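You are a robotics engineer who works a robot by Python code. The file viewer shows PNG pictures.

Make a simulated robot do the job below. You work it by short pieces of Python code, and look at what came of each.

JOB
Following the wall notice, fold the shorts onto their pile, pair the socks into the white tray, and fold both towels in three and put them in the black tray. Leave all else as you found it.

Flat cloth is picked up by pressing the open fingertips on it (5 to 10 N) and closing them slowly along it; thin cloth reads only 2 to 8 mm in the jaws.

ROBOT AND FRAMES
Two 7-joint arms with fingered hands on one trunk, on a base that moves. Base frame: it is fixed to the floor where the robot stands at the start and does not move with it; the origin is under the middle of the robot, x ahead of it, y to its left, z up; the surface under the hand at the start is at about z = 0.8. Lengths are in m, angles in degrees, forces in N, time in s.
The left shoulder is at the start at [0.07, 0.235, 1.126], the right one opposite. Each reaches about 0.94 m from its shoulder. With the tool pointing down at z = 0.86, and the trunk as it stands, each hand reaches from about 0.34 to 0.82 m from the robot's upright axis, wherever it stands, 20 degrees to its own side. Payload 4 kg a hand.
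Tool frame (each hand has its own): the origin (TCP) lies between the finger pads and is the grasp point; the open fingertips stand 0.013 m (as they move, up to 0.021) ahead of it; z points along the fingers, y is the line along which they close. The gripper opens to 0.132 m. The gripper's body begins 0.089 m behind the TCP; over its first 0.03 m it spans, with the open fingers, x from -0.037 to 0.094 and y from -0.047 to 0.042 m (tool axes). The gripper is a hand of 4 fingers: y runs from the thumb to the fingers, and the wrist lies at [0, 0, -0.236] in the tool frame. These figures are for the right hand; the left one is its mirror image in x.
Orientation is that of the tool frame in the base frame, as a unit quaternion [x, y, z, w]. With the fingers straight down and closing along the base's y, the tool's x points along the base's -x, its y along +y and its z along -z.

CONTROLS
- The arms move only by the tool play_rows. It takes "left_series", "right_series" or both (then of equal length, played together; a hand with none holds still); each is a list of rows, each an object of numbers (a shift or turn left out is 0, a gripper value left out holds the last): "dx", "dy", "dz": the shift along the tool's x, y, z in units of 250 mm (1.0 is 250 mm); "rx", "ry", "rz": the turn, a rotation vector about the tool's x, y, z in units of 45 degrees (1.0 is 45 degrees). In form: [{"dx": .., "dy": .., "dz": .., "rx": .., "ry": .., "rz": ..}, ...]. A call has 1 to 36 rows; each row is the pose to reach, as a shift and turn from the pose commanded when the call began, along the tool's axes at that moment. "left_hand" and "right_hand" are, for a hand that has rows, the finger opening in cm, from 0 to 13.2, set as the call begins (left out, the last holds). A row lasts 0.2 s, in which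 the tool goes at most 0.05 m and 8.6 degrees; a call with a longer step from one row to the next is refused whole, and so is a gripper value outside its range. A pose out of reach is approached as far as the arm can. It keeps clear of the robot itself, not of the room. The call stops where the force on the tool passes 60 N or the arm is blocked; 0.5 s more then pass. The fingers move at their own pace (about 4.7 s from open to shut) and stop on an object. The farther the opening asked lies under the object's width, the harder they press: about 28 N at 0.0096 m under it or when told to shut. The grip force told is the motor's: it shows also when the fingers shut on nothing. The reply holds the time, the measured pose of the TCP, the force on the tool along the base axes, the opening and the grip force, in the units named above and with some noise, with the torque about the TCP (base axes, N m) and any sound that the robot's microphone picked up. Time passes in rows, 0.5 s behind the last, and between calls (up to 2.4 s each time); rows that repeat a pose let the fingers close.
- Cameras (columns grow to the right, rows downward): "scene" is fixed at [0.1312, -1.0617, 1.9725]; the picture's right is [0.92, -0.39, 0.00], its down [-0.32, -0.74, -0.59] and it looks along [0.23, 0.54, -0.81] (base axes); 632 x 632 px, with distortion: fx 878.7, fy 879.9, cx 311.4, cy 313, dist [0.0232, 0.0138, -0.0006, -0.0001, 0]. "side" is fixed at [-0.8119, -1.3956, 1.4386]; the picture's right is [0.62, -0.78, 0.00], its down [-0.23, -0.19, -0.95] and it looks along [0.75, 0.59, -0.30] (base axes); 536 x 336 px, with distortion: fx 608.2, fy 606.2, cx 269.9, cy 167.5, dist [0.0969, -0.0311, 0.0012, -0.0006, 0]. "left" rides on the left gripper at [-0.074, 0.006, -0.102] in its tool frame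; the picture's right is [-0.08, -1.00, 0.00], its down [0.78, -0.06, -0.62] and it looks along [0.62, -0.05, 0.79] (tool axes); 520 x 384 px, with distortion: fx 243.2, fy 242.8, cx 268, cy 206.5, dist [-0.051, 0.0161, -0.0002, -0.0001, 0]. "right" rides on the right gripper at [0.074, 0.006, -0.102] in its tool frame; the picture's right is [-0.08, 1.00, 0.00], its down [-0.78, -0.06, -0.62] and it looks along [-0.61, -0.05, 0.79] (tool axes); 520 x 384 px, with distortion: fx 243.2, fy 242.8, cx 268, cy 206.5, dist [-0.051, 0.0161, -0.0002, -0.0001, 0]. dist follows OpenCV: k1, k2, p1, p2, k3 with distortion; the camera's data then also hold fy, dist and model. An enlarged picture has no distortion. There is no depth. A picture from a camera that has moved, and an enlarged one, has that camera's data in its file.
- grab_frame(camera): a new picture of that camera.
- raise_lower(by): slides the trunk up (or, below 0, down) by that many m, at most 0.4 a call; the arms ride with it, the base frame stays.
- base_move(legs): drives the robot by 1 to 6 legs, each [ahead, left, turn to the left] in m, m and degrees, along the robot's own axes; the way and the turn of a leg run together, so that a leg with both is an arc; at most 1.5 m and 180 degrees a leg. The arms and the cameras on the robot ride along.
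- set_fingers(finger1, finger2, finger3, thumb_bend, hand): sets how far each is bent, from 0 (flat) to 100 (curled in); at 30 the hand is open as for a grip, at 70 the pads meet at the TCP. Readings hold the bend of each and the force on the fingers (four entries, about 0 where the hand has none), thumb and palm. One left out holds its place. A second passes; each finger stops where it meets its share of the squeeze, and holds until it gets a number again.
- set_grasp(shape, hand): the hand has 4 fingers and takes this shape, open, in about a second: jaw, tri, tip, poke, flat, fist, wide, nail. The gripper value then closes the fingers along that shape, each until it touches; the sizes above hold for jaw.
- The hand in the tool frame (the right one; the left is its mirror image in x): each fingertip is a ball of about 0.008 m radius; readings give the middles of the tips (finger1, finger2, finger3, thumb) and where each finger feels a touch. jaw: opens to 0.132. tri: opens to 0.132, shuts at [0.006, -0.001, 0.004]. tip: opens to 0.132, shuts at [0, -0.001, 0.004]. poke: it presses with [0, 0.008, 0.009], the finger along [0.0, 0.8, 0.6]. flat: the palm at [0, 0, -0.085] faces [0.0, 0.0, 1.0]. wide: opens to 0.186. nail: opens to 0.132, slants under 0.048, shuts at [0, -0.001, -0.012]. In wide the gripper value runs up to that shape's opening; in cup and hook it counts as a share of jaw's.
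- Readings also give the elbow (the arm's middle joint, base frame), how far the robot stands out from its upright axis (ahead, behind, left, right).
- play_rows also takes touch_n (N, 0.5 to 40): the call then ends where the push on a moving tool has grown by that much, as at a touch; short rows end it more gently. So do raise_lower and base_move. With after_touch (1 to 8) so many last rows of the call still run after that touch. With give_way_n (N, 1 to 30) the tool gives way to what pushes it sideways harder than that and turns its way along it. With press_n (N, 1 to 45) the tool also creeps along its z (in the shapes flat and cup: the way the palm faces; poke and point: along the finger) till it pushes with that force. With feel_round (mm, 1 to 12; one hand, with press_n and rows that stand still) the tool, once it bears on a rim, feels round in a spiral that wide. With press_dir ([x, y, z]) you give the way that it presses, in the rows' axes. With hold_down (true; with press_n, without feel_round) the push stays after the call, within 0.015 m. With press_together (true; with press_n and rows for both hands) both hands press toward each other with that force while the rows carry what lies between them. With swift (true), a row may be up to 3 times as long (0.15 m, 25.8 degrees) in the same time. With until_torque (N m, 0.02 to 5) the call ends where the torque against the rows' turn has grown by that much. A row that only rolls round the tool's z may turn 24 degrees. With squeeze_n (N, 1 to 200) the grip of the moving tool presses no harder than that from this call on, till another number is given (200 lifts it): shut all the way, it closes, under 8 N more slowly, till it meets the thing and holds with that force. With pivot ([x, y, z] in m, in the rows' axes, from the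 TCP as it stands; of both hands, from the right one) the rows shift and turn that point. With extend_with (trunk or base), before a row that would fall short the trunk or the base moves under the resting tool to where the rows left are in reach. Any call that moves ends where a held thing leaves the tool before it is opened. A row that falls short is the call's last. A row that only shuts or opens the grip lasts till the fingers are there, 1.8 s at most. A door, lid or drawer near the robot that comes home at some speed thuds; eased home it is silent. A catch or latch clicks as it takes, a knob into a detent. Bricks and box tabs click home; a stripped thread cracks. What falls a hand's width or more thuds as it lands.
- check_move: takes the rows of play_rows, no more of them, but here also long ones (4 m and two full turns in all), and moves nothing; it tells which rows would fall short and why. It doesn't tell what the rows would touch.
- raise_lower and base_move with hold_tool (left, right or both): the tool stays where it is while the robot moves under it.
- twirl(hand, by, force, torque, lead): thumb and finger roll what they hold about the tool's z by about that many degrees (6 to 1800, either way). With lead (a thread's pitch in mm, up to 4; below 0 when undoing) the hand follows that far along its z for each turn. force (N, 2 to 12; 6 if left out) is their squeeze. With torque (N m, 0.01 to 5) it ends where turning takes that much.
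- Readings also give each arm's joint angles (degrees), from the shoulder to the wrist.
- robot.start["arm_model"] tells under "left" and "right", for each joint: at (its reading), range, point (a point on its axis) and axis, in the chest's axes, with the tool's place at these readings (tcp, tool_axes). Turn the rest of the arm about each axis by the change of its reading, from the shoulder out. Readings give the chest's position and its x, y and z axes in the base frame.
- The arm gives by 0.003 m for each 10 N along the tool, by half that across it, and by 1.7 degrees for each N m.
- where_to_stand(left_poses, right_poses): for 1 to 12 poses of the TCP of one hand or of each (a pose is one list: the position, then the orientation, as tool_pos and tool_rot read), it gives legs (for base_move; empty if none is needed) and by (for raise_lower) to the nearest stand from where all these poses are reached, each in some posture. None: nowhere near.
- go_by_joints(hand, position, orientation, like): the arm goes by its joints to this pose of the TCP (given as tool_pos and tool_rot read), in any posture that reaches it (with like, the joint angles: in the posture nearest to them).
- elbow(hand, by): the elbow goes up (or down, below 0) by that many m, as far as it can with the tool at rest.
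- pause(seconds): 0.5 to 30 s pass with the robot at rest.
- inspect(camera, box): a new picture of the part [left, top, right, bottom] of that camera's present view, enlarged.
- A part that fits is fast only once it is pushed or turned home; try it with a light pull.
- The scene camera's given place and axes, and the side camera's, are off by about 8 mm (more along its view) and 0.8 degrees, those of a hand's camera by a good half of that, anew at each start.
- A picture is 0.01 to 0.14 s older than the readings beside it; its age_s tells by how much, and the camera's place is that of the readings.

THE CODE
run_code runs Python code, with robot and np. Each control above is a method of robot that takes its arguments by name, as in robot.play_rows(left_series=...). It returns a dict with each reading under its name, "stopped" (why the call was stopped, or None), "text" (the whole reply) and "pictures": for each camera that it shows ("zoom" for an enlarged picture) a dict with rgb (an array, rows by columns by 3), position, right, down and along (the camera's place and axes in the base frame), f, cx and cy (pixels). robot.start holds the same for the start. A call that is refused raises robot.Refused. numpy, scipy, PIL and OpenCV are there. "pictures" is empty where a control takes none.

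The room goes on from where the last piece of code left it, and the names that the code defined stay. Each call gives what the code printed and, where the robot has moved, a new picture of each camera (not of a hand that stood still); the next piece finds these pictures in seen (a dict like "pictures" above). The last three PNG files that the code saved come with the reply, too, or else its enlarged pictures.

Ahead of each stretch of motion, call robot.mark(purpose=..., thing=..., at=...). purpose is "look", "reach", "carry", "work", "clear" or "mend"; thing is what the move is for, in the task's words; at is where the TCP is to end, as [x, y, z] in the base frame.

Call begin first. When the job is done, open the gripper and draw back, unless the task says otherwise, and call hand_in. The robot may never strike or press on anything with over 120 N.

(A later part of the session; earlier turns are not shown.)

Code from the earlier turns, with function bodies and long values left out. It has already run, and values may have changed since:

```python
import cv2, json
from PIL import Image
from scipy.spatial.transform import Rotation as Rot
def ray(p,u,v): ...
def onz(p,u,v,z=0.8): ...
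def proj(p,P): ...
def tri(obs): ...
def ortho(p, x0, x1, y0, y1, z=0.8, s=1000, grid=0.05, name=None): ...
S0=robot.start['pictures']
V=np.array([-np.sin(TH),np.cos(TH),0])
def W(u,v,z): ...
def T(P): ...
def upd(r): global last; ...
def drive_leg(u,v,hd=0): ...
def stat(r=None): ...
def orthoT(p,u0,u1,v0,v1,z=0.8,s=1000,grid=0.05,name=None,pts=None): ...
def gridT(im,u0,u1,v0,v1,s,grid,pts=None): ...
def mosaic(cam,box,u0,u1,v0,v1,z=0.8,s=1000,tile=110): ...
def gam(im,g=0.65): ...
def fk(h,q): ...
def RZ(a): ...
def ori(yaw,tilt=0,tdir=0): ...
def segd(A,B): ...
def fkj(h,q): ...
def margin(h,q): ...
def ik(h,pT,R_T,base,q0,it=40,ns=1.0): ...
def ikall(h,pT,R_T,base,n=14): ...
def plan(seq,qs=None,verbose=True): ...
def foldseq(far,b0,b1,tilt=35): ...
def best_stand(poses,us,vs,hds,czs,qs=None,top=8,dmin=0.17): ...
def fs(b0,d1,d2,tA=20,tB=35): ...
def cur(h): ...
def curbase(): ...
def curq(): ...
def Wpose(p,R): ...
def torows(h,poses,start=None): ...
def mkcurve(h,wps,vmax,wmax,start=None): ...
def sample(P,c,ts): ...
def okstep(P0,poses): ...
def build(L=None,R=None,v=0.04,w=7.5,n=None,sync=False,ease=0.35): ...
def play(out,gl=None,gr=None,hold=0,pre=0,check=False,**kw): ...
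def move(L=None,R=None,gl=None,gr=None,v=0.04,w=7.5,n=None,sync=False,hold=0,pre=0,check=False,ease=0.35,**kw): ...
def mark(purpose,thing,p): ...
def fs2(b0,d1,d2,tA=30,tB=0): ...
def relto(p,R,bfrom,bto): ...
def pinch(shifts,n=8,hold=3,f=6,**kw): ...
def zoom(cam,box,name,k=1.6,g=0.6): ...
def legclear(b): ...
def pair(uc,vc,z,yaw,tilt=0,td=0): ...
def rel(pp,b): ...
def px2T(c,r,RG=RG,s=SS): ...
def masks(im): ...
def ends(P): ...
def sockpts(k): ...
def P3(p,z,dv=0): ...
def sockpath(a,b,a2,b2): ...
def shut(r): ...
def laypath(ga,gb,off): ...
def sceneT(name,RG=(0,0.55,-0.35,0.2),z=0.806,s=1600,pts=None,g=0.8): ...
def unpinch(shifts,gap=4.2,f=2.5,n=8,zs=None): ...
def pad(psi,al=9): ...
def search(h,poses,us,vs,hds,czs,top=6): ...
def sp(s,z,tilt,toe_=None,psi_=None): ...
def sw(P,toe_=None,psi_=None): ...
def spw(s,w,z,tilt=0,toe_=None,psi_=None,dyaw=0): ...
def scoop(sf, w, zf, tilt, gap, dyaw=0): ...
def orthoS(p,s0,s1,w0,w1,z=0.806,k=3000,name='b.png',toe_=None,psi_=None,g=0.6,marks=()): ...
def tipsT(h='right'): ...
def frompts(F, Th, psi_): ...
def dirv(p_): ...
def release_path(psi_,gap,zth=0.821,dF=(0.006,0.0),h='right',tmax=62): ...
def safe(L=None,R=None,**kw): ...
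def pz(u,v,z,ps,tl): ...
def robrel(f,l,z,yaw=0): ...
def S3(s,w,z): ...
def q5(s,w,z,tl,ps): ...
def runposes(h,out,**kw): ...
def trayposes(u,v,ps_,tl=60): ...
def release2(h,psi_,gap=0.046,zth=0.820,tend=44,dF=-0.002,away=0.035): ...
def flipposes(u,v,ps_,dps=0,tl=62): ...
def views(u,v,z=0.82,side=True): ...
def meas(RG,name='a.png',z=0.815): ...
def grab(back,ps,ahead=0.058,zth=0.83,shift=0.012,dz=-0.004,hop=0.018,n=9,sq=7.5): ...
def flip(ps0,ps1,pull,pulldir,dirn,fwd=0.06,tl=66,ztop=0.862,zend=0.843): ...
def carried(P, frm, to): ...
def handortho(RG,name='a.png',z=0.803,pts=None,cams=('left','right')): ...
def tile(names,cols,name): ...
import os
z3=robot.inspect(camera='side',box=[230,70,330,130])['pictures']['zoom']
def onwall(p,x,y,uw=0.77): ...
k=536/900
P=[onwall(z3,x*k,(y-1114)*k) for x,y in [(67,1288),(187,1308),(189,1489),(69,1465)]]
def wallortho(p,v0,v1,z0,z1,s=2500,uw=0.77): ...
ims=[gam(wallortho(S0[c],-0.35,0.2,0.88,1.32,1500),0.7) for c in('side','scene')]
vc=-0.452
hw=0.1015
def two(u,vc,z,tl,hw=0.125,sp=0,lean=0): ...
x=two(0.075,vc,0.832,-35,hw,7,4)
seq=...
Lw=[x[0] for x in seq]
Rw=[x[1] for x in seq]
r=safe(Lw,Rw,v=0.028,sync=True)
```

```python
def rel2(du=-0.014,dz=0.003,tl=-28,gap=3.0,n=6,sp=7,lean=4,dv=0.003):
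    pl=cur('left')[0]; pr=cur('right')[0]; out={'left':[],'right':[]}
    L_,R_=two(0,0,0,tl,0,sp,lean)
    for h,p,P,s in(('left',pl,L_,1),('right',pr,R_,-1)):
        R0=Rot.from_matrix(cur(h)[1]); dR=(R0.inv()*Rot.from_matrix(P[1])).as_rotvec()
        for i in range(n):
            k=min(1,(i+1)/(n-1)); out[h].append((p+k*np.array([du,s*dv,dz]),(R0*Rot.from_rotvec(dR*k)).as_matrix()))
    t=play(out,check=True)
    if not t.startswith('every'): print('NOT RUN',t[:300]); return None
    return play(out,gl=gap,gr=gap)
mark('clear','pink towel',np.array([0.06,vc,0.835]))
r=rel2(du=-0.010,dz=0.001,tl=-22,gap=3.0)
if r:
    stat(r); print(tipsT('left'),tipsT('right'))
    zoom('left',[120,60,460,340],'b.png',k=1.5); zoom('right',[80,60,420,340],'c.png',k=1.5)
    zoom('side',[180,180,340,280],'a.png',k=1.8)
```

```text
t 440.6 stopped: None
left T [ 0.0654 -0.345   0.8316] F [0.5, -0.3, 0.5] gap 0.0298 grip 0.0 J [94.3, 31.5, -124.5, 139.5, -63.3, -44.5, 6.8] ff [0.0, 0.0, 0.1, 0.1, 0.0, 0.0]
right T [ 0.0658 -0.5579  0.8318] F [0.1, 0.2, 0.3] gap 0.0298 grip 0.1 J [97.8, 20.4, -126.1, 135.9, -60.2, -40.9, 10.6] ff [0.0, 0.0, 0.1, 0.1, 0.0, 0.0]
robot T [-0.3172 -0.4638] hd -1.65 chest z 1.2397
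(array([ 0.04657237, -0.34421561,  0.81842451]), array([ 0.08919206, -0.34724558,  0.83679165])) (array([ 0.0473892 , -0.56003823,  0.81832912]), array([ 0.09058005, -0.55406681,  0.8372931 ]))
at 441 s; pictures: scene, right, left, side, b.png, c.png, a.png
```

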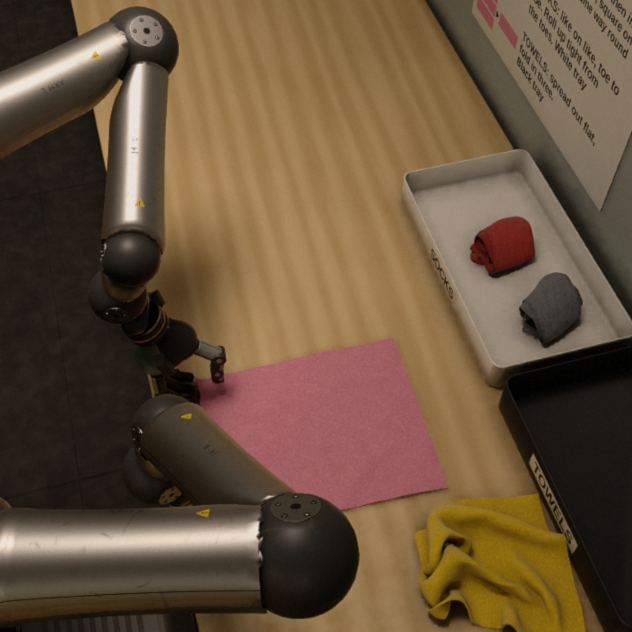

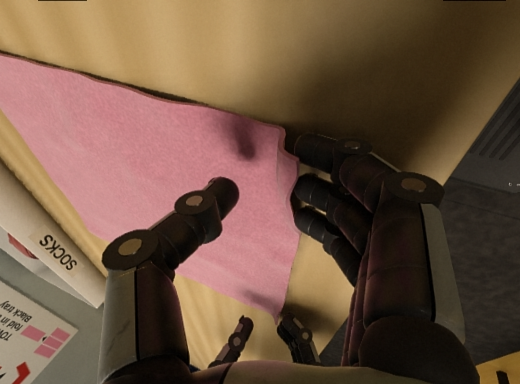

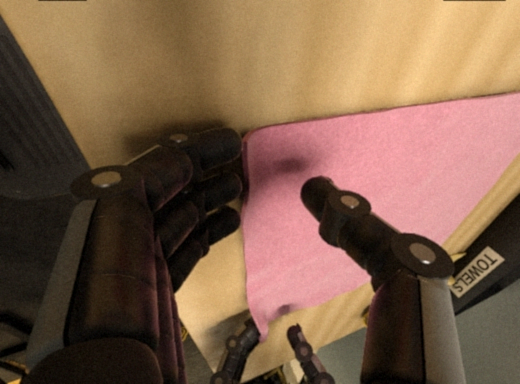

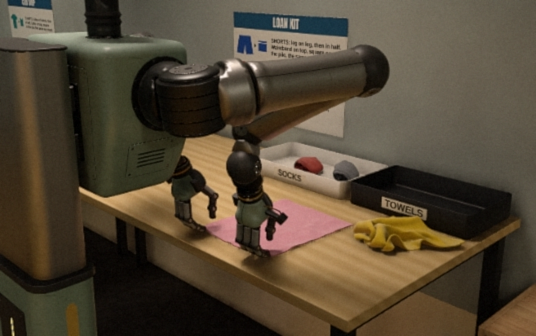

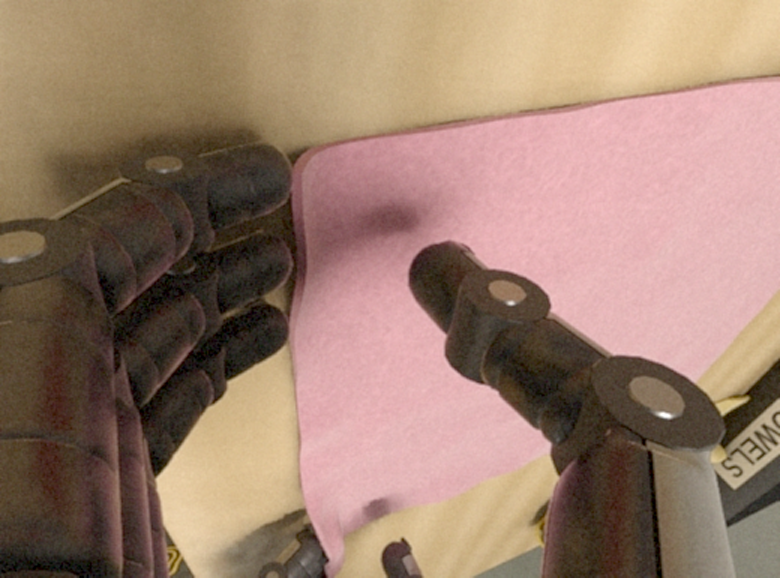

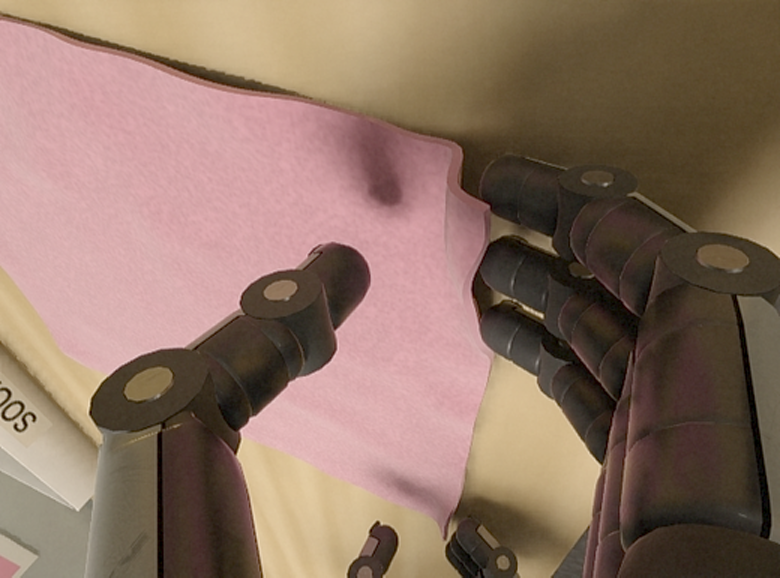

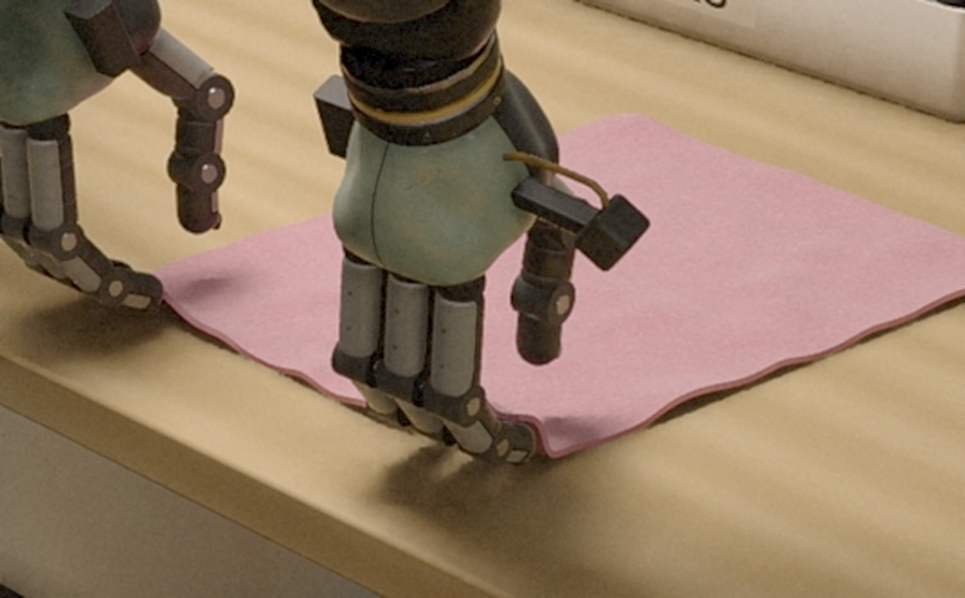

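```python
pl=cur('left')[0]; pr=cur('right')[0]; vm=(pl[1]+pr[1])/2
FL=pz(0.361,-0.357,0.865,-3,3); FR=pz(0.348,-0.581,0.865,-3,3)
a1=two(pl[0]-0.014,vm,0.838,-16,0.109,7,4); a2=two(0.09,vm-0.003,0.885,-12,0.11,5,3); a3=two(0.27,-0.465,0.895,-3,0.112,1,1)
mark('reach','pink towel',np.array([0.355,-0.469,0.817]))
r=safe([a1[0],a2[0],a3[0],FL],[a1[1],a2[1],a3[1],FR],v=0.04,sync=True,gl=3.6,gr=3.6)
if r:
    stat(r)
    sceneT('a.png',RG=(0.0,0.5,-0.7,-0.2),z=0.803,s=1600)
    handortho((0.02,0.42,-0.66,-0.26),name='b.png',pts=[FL[0][:2],FR[0][:2]])
    zoom('side',[180,170,380,290],'c.png',k=1.8)
```

```text
t 444.2 stopped: None
left T [ 0.3623 -0.3573  0.8652] F [0.0, 0.3, 0.3] gap 0.0352 grip 0.0 J [95.2, 1.6, -127.6, 42.9, -69.0, 32.1, -46.9] ff [0.0, 0.0, 0.0, 0.0, 0.1, 0.0]
right T [ 0.349  -0.5805  0.8644] F [0.1, 0.3, 0.1] gap 0.0352 grip 0.0 J [97.0, -0.2, -130.5, 47.0, -65.0, 34.2, -37.2] ff [0.1, 0.0, 0.0, 0.1, 0.0, 0.0]
robot T [-0.3172 -0.4638] hd -1.65 chest z 1.2403
at 444 s; pictures: scene, right, left, side, a.png, b.png, c.png
```

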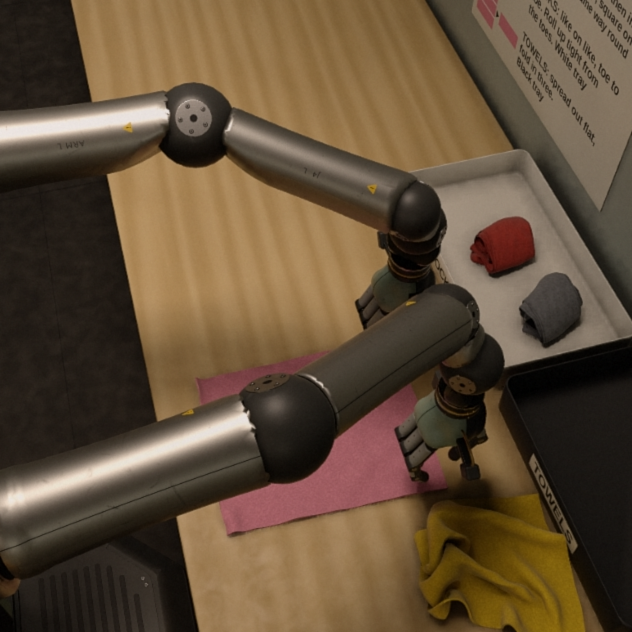

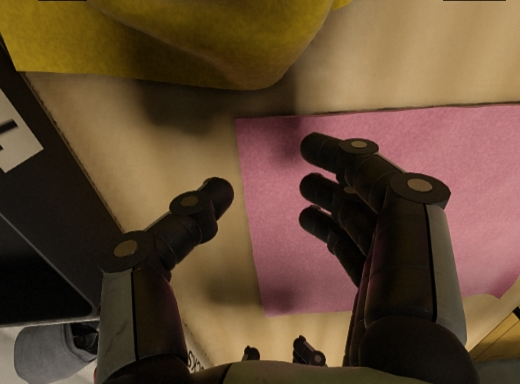

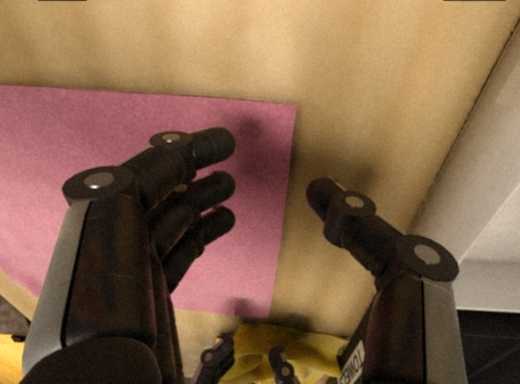

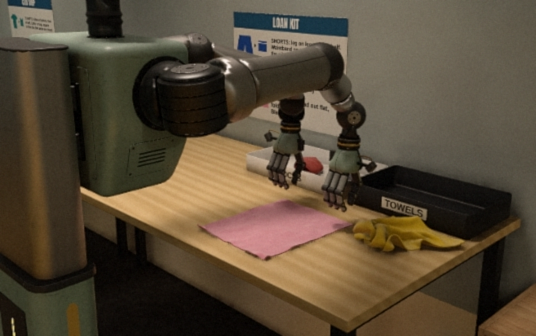

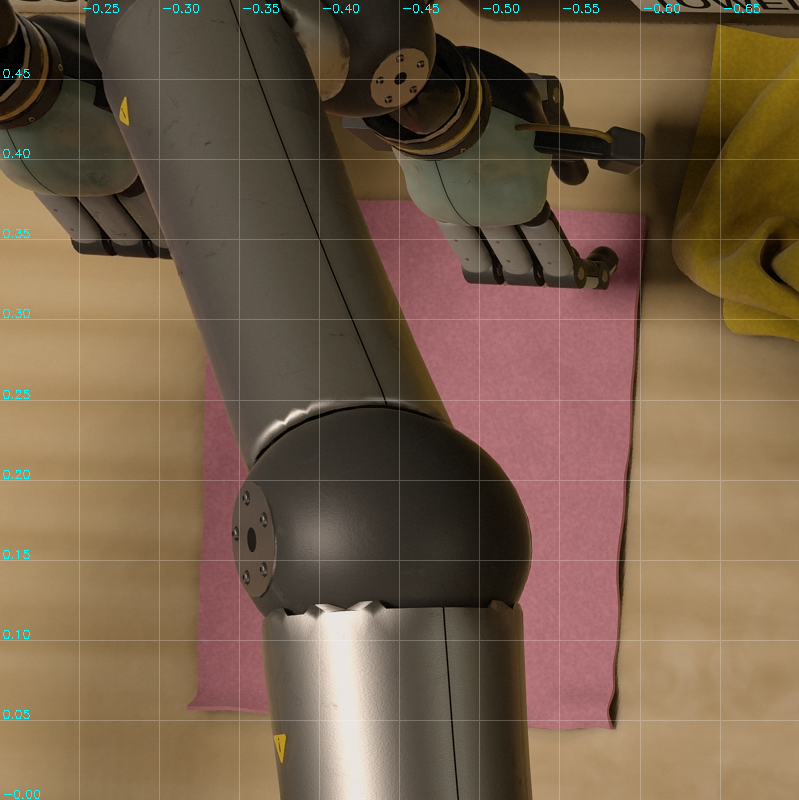

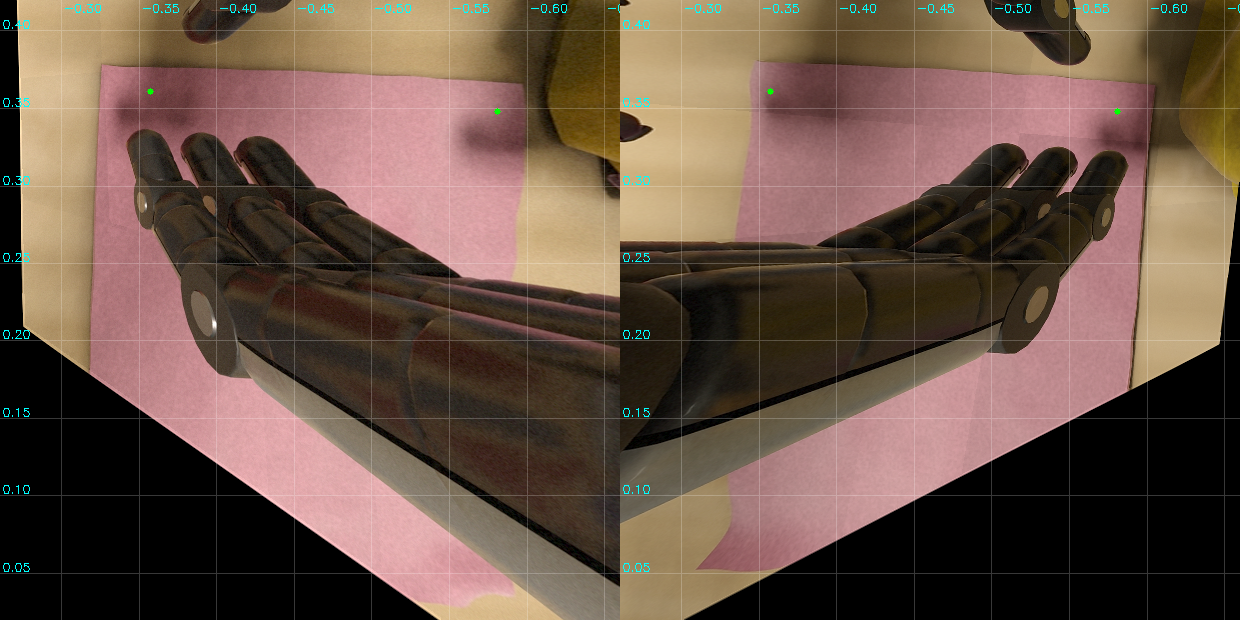

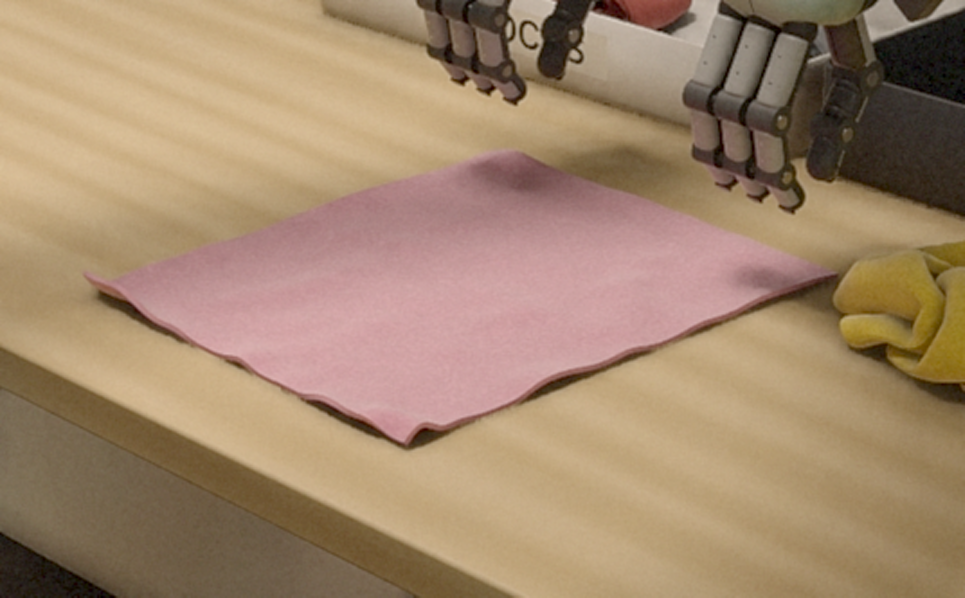

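```python
TW=dict(o=np.array([0.0505,-0.453]),a=-2.7)   # middle of the near edge, heading
def tw(s,t): return TW['o']+s*dirv(TW['a'])[:2]+t*dirv(TW['a']+90)[:2]
def tpair(s,z,tl,hw,sp=0,lean=0,ds=0,dt=0):
    L_,R_=two(0,0,z,tl,0,sp,lean); Rz=RZ(TW['a'])
    return (np.r_[tw(s+ds,hw+dt),z],Rz@L_[1]),(np.r_[tw(s-ds,-hw+dt),z],Rz@R_[1])
print(tw(0.322,0.135),tw(0.322,-0.135))
G=tpair(0.322-0.0165,0.8205,3,0.113)
mark('reach','pink towel',(G[0][0]+G[1][0])/2)
r=safe([G[0]],[G[1]],v=0.02,sync=True)
r=play({h:[cur(h)]*3 for h in('left','right')},press_n=5)
zoom('left',[120,40,420,270],'p1.png',k=1.0); zoom('right',[120,40,420,270],'p2.png',k=1.0)
sh=-0.011*dirv(TW['a'])
r=pinch({'left':sh,'right':sh},n=7,hold=2,f=5,squeeze_n=6)
stat(r); print(shut(r))
zoom('left',[120,40,420,270],'q1.png',k=1.0); zoom('right',[120,40,420,270],'q2.png',k=1.0)
tile(['p1.png','p2.png','q1.png','q2.png'],2,'a.png')
for n in ['p1.png','p2.png','q1.png','q2.png']: os.remove(n)
zoom('side',[180,170,380,290],'c.png',k=1.8)
```

```text
[ 0.37850191 -0.33331814] [ 0.36578317 -0.60301841]
t 449.3 stopped: None
left T [ 0.349  -0.3549  0.8143] F [0.6, -0.3, 5.8] gap 0.0 grip 6.1 J [90.7, 3.8, -125.7, 46.0, -65.2, 26.1, -44.1] ff [0.0, 0.0, 0.0, 0.0, 0.0, 0.0]
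right T [ 0.3382 -0.5801  0.8166] F [0.1, 0.7, 4.3] gap 0.0 grip 6.4 J [92.5, 1.1, -129.5, 48.2, -61.5, 29.3, -35.6] ff [0.0, 0.0, 0.1, 0.0, 1.1, 0.1]
robot T [-0.3172 -0.4638] hd -1.65 chest z 1.2405
{'left': 0.014, 'right': 0.0201}
at 449 s; pictures: scene, right, left, side, a.png, c.png
```

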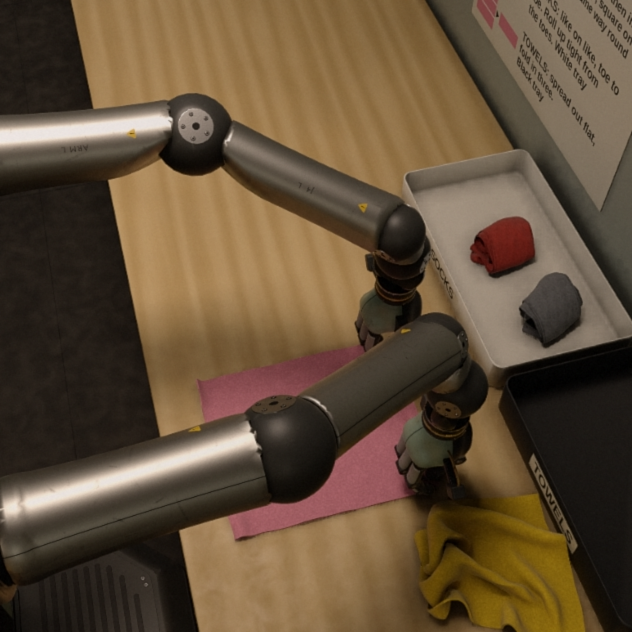

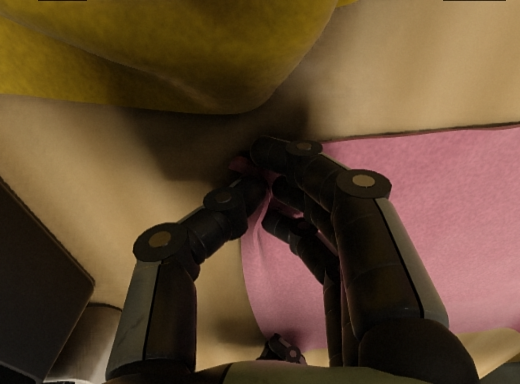

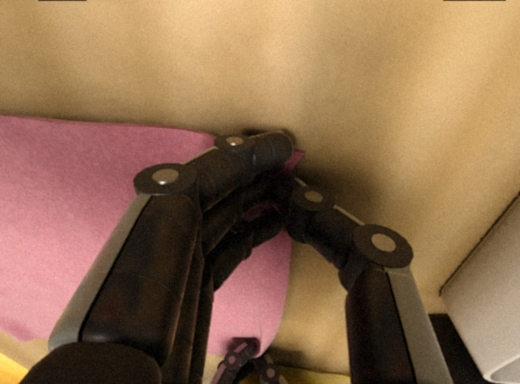

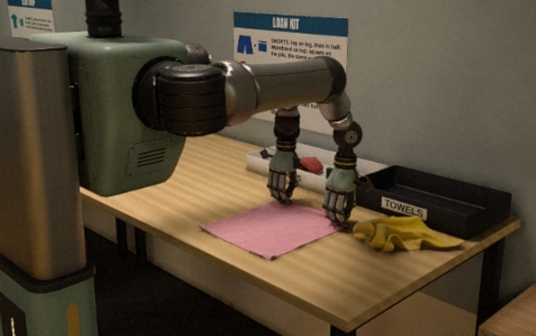

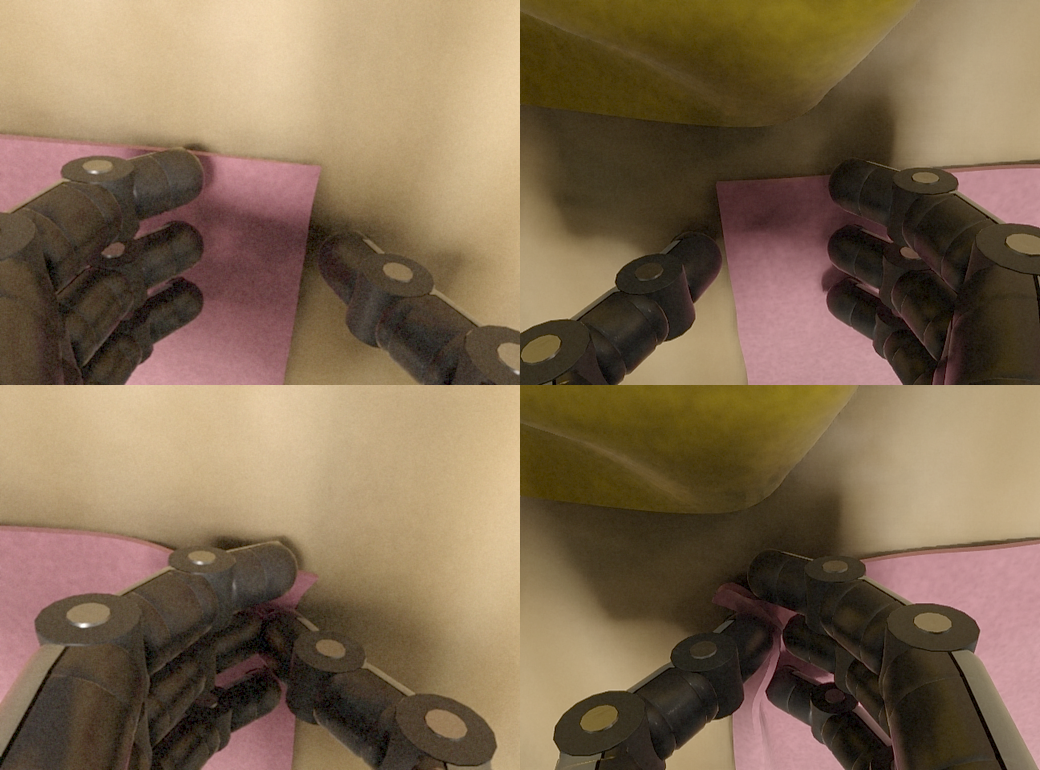

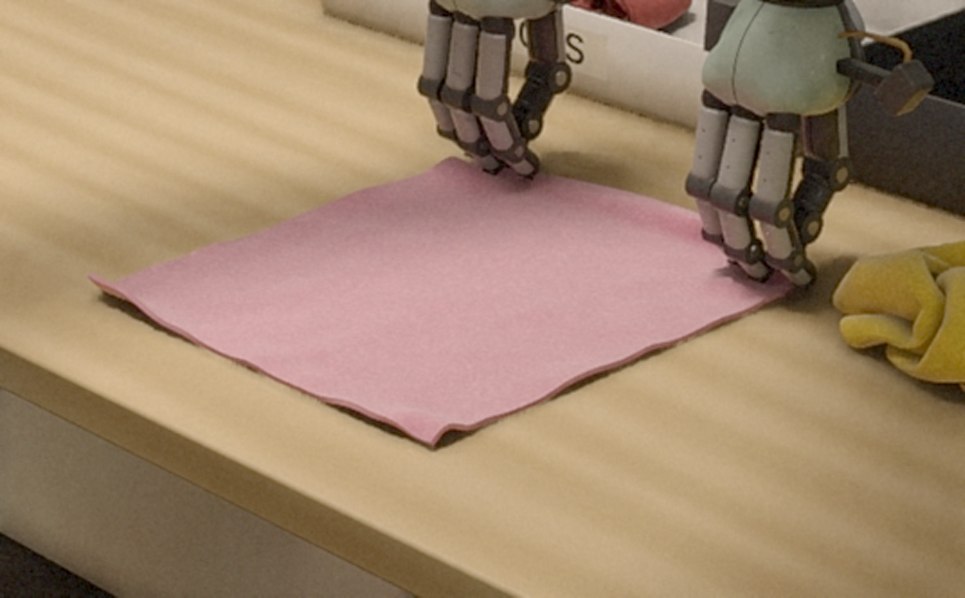

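```python
pl,Rl=cur('left')
G=tpair(0.322-0.017,0.8205,-1,0.113)
mark('mend','pink towel',G[0][0])
out=[(pl+[0,0,0.006],Rl),(pl+[0.001,0,0.012],Rl)]+[(pl+(G[0][0]+[0,0,0.007]-pl)*np.array([k,k,1]),G[0][1]) for k in (0.3,0.5,0.7,0.9,1.0,1.0,1.0)]
r=play({'left':out},gl=4.0)
stat(r); print(tipsT('left'))
z=zoom('left',[120,40,420,270],'b.png',k=1.6)
orthoT(z,0.28,0.42,-0.42,-0.28,z=0.803,s=5000,name='a.png',pts=[t_[:2] for t_ in tipsT('left')])
```

```text
t 451.9 stopped: None
left T [ 0.3602 -0.354   0.8245] F [0.1, -0.2, 0.3] gap 0.0386 grip 0.1 J [92.3, 6.8, -123.4, 51.0, -63.4, 21.2, -42.7] ff [0.0, 0.0, 0.1, 0.0, 0.0, 0.1]
right T [ 0.3385 -0.5801  0.8165] F [-0.3, 0.3, 4.4] gap 0.0 grip 5.7 J [92.5, 1.2, -129.5, 48.4, -61.5, 29.2, -35.6] ff [0.1, 0.1, 0.0, 0.1, 0.8, 0.0]
robot T [-0.3172 -0.4638] hd -1.65 chest z 1.2404
(array([ 0.33224839, -0.35180485,  0.81845313]), array([ 0.38910308, -0.35546122,  0.82085844]))
at 452 s; pictures: scene, left, side, b.png, a.png
```

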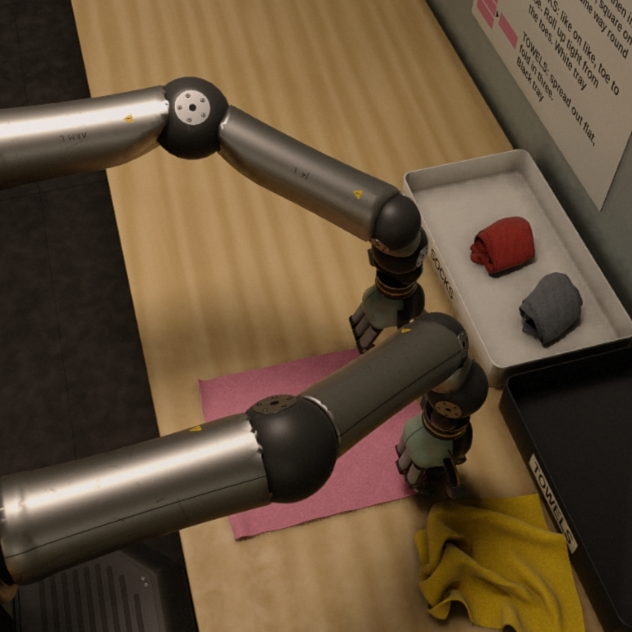

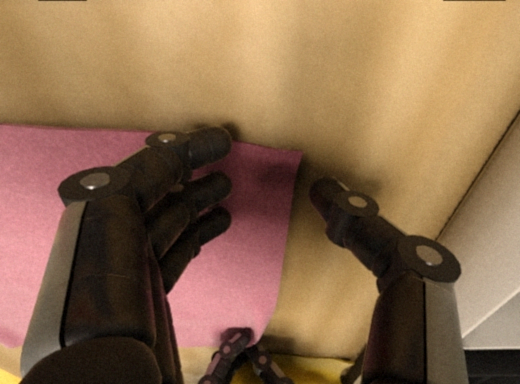

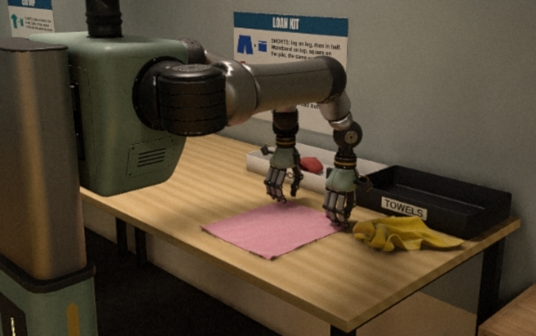

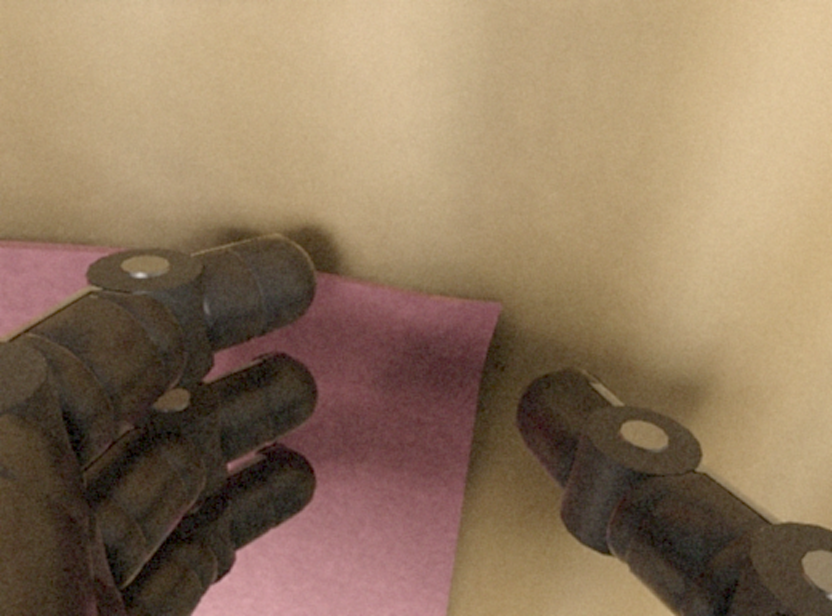

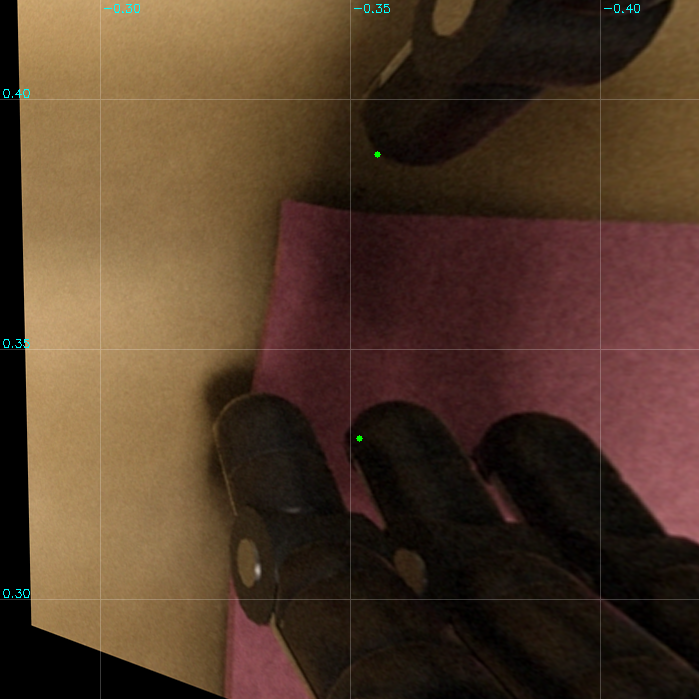

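```python
Gl=pz(0.358,-0.360,0.818,-2.7,1.0)
r=safe(L=[Gl],v=0.012)
r=play({'left':[cur('left')]*4},press_n=7)
stat(r)
r=pinch({'left':-0.002*dirv(TW['a'])},n=8,hold=2,f=7,squeeze_n=7)
stat(r); print(shut(r))
zoom('left',[120,40,420,270],'b.png',k=1.6)
zoom('side',[180,170,380,290],'c.png',k=1.8)
```

```text
t 453.9 stopped: None
left T [ 0.3587 -0.3608  0.8124] F [-0.2, 0.3, 5.7] gap 0.0392 grip 0.2 J [90.1, 2.9, -125.5, 44.3, -64.2, 25.1, -44.3] ff [0.1, 0.1, 0.1, 0.0, 1.0, 0.0]
right T [ 0.3384 -0.5802  0.8165] F [0.3, 0.5, 3.9] gap 0.0 grip 5.7 J [92.5, 1.1, -129.5, 48.2, -61.5, 29.3, -35.6] ff [0.0, 0.1, 0.1, 0.0, 0.4, 0.0]
robot T [-0.3172 -0.4638] hd -1.65 chest z 1.2403
t 458.4 stopped: None
left T [ 0.3572 -0.3613  0.8122] F [0.9, -0.6, 7.3] gap 0.0 grip 7.4 J [90.3, 3.6, -124.9, 45.8, -64.1, 24.0, -43.7] ff [0.0, 0.0, 0.0, 0.0, 0.0, 0.1]
right T [ 0.3383 -0.5802  0.8166] F [0.5, 0.5, 3.2] gap 0.0 grip 6.6 J [92.5, 1.1, -129.5, 48.2, -61.5, 29.3, -35.6] ff [0.1, 0.0, 0.0, 0.0, 0.2, 0.0]
robot T [-0.3172 -0.4638] hd -1.65 chest z 1.2403
{'left': 0.0207, 'right': 0.0215}
at 458 s; pictures: scene, left, side, b.png, c.png
```

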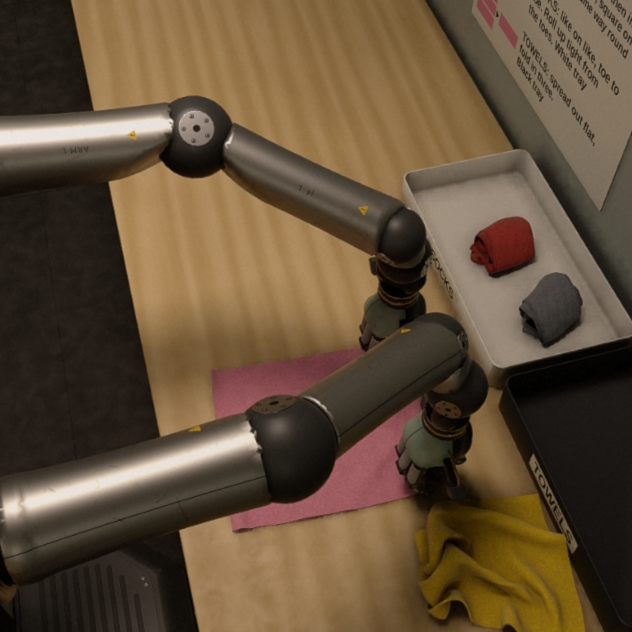

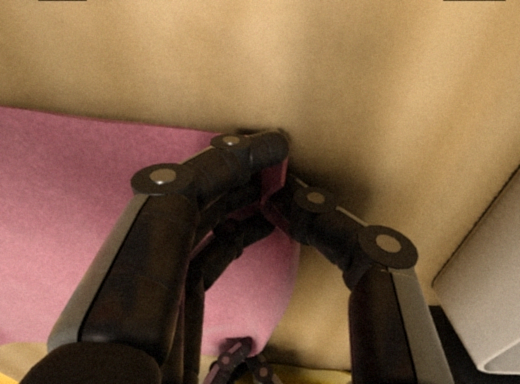

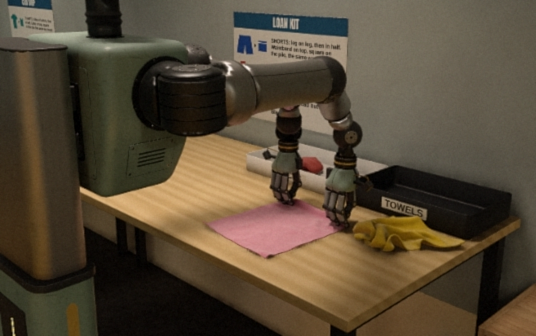

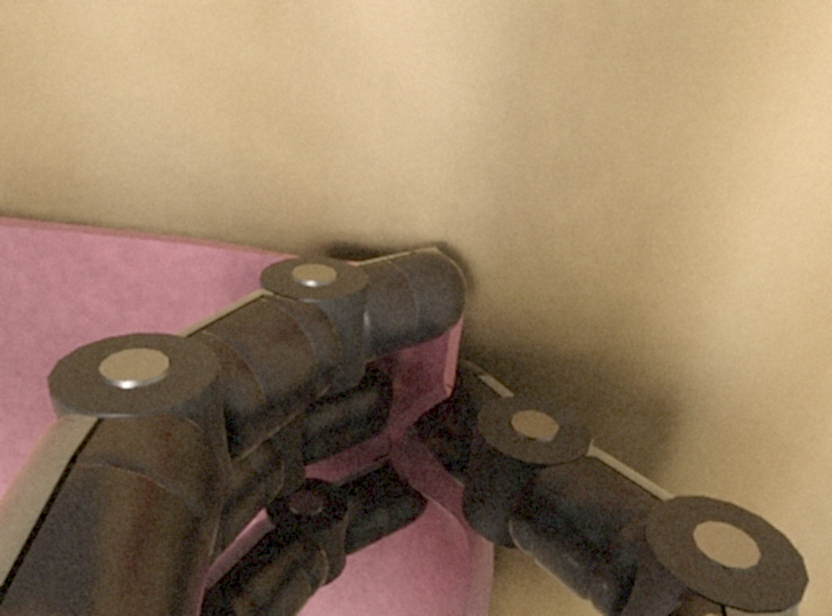

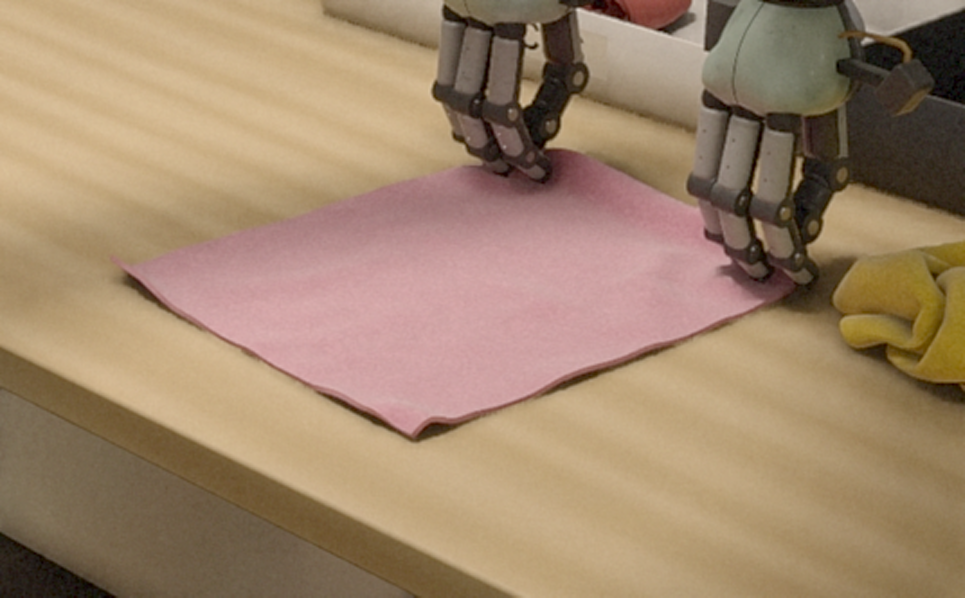

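```python
sceneT('a.png',RG=(0.0,0.45,-0.68,-0.23),z=0.803,s=1800,pts=[cur('left')[0][:2],cur('right')[0][:2]])
handortho((0.12,0.42,-0.63,-0.29),name='b.png',pts=[cur('left')[0][:2],cur('right')[0][:2]])
```

```text
at 458 s; pictures: a.png, b.png
```

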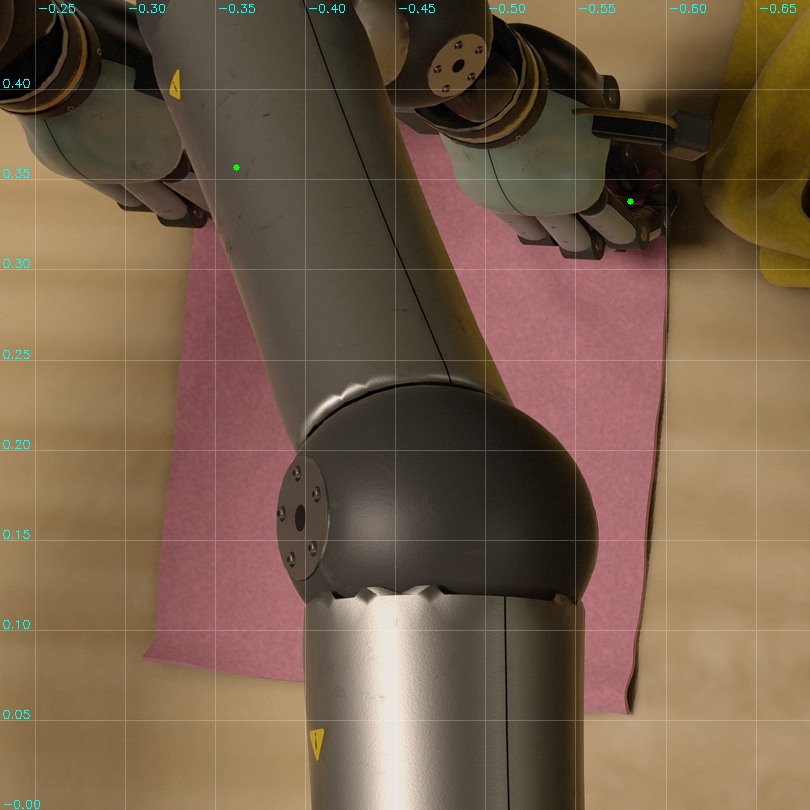

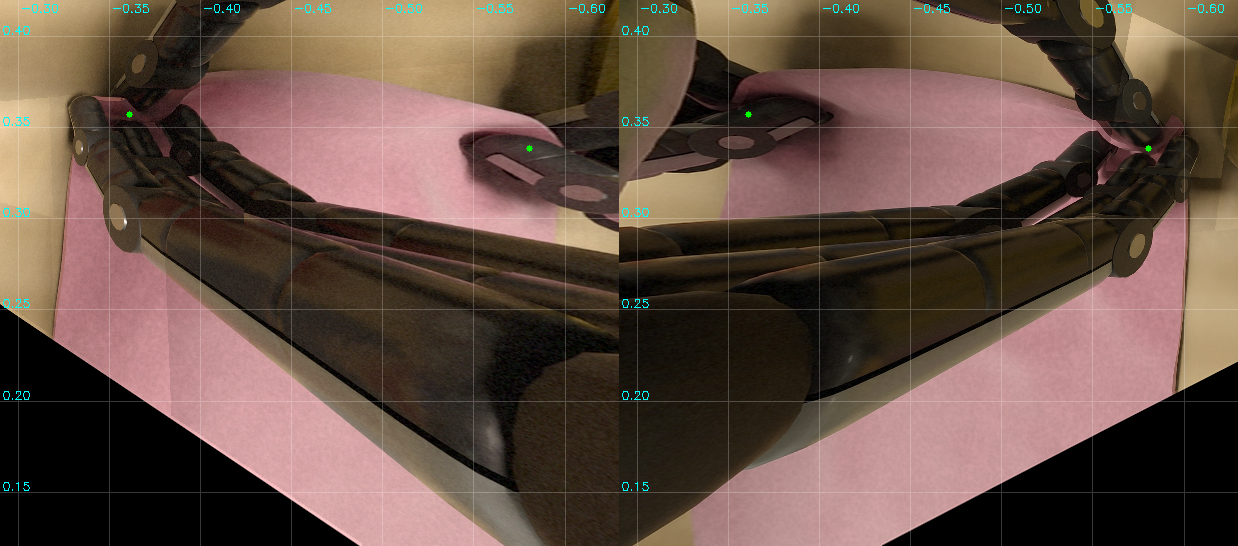

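```python
TW=dict(o=np.array([0.0685,-0.447]),a=-5.5)
pth=[(0.277,0.832,-2,0,0),(0.258,0.856,-12,0,0),(0.218,0.869,-24,2,1),(0.175,0.858,-36,4,2),(0.149,0.836,-45,5,3)]
seq=[tpair(s,z,tl,0.110,sp,ln,dt=0.003) for s,z,tl,sp,ln in pth]
Lw=[x[0] for x in seq]; Rw=[x[1] for x in seq]
mark('work','pink towel',(Lw[-1][0]+Rw[-1][0])/2)
r=safe(Lw,Rw,v=0.022,w=6,sync=True)
if r:
    stat(r); print(shut(r))
    sceneT('a.png',RG=(0.0,0.45,-0.68,-0.23),z=0.808,s=1800,pts=[cur('left')[0][:2],cur('right')[0][:2],tw(0.213,0.135),tw(0.213,-0.135)])
    handortho((0.07,0.37,-0.63,-0.29),name='b.png',z=0.81,pts=[cur('left')[0][:2],cur('right')[0][:2],tw(0.213,0.135),tw(0.213,-0.135)])
    zoom('side',[180,170,380,290],'c.png',k=1.8)
```

```text
t 461.3 stopped: None
left T [ 0.2271 -0.3483  0.8336] F [1.1, -1.1, 0.7] gap 0.0 grip 6.8 J [87.5, 42.6, -125.7, 122.8, -21.6, -57.0, -47.7] ff [0.1, 0.0, 0.0, 0.0, 0.0, 0.0]
right T [ 0.2072 -0.5671  0.8339] F [0.2, 0.3, 0.5] gap 0.0 grip 6.3 J [91.8, 19.8, -126.6, 119.9, -59.1, -60.8, 6.9] ff [0.0, 0.1, 0.0, 0.0, 0.0, 0.1]
robot T [-0.3172 -0.4638] hd -1.65 chest z 1.2406
{'left': 0.0194, 'right': 0.0184}
at 461 s; pictures: scene, right, left, side, a.png, b.png, c.png
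```

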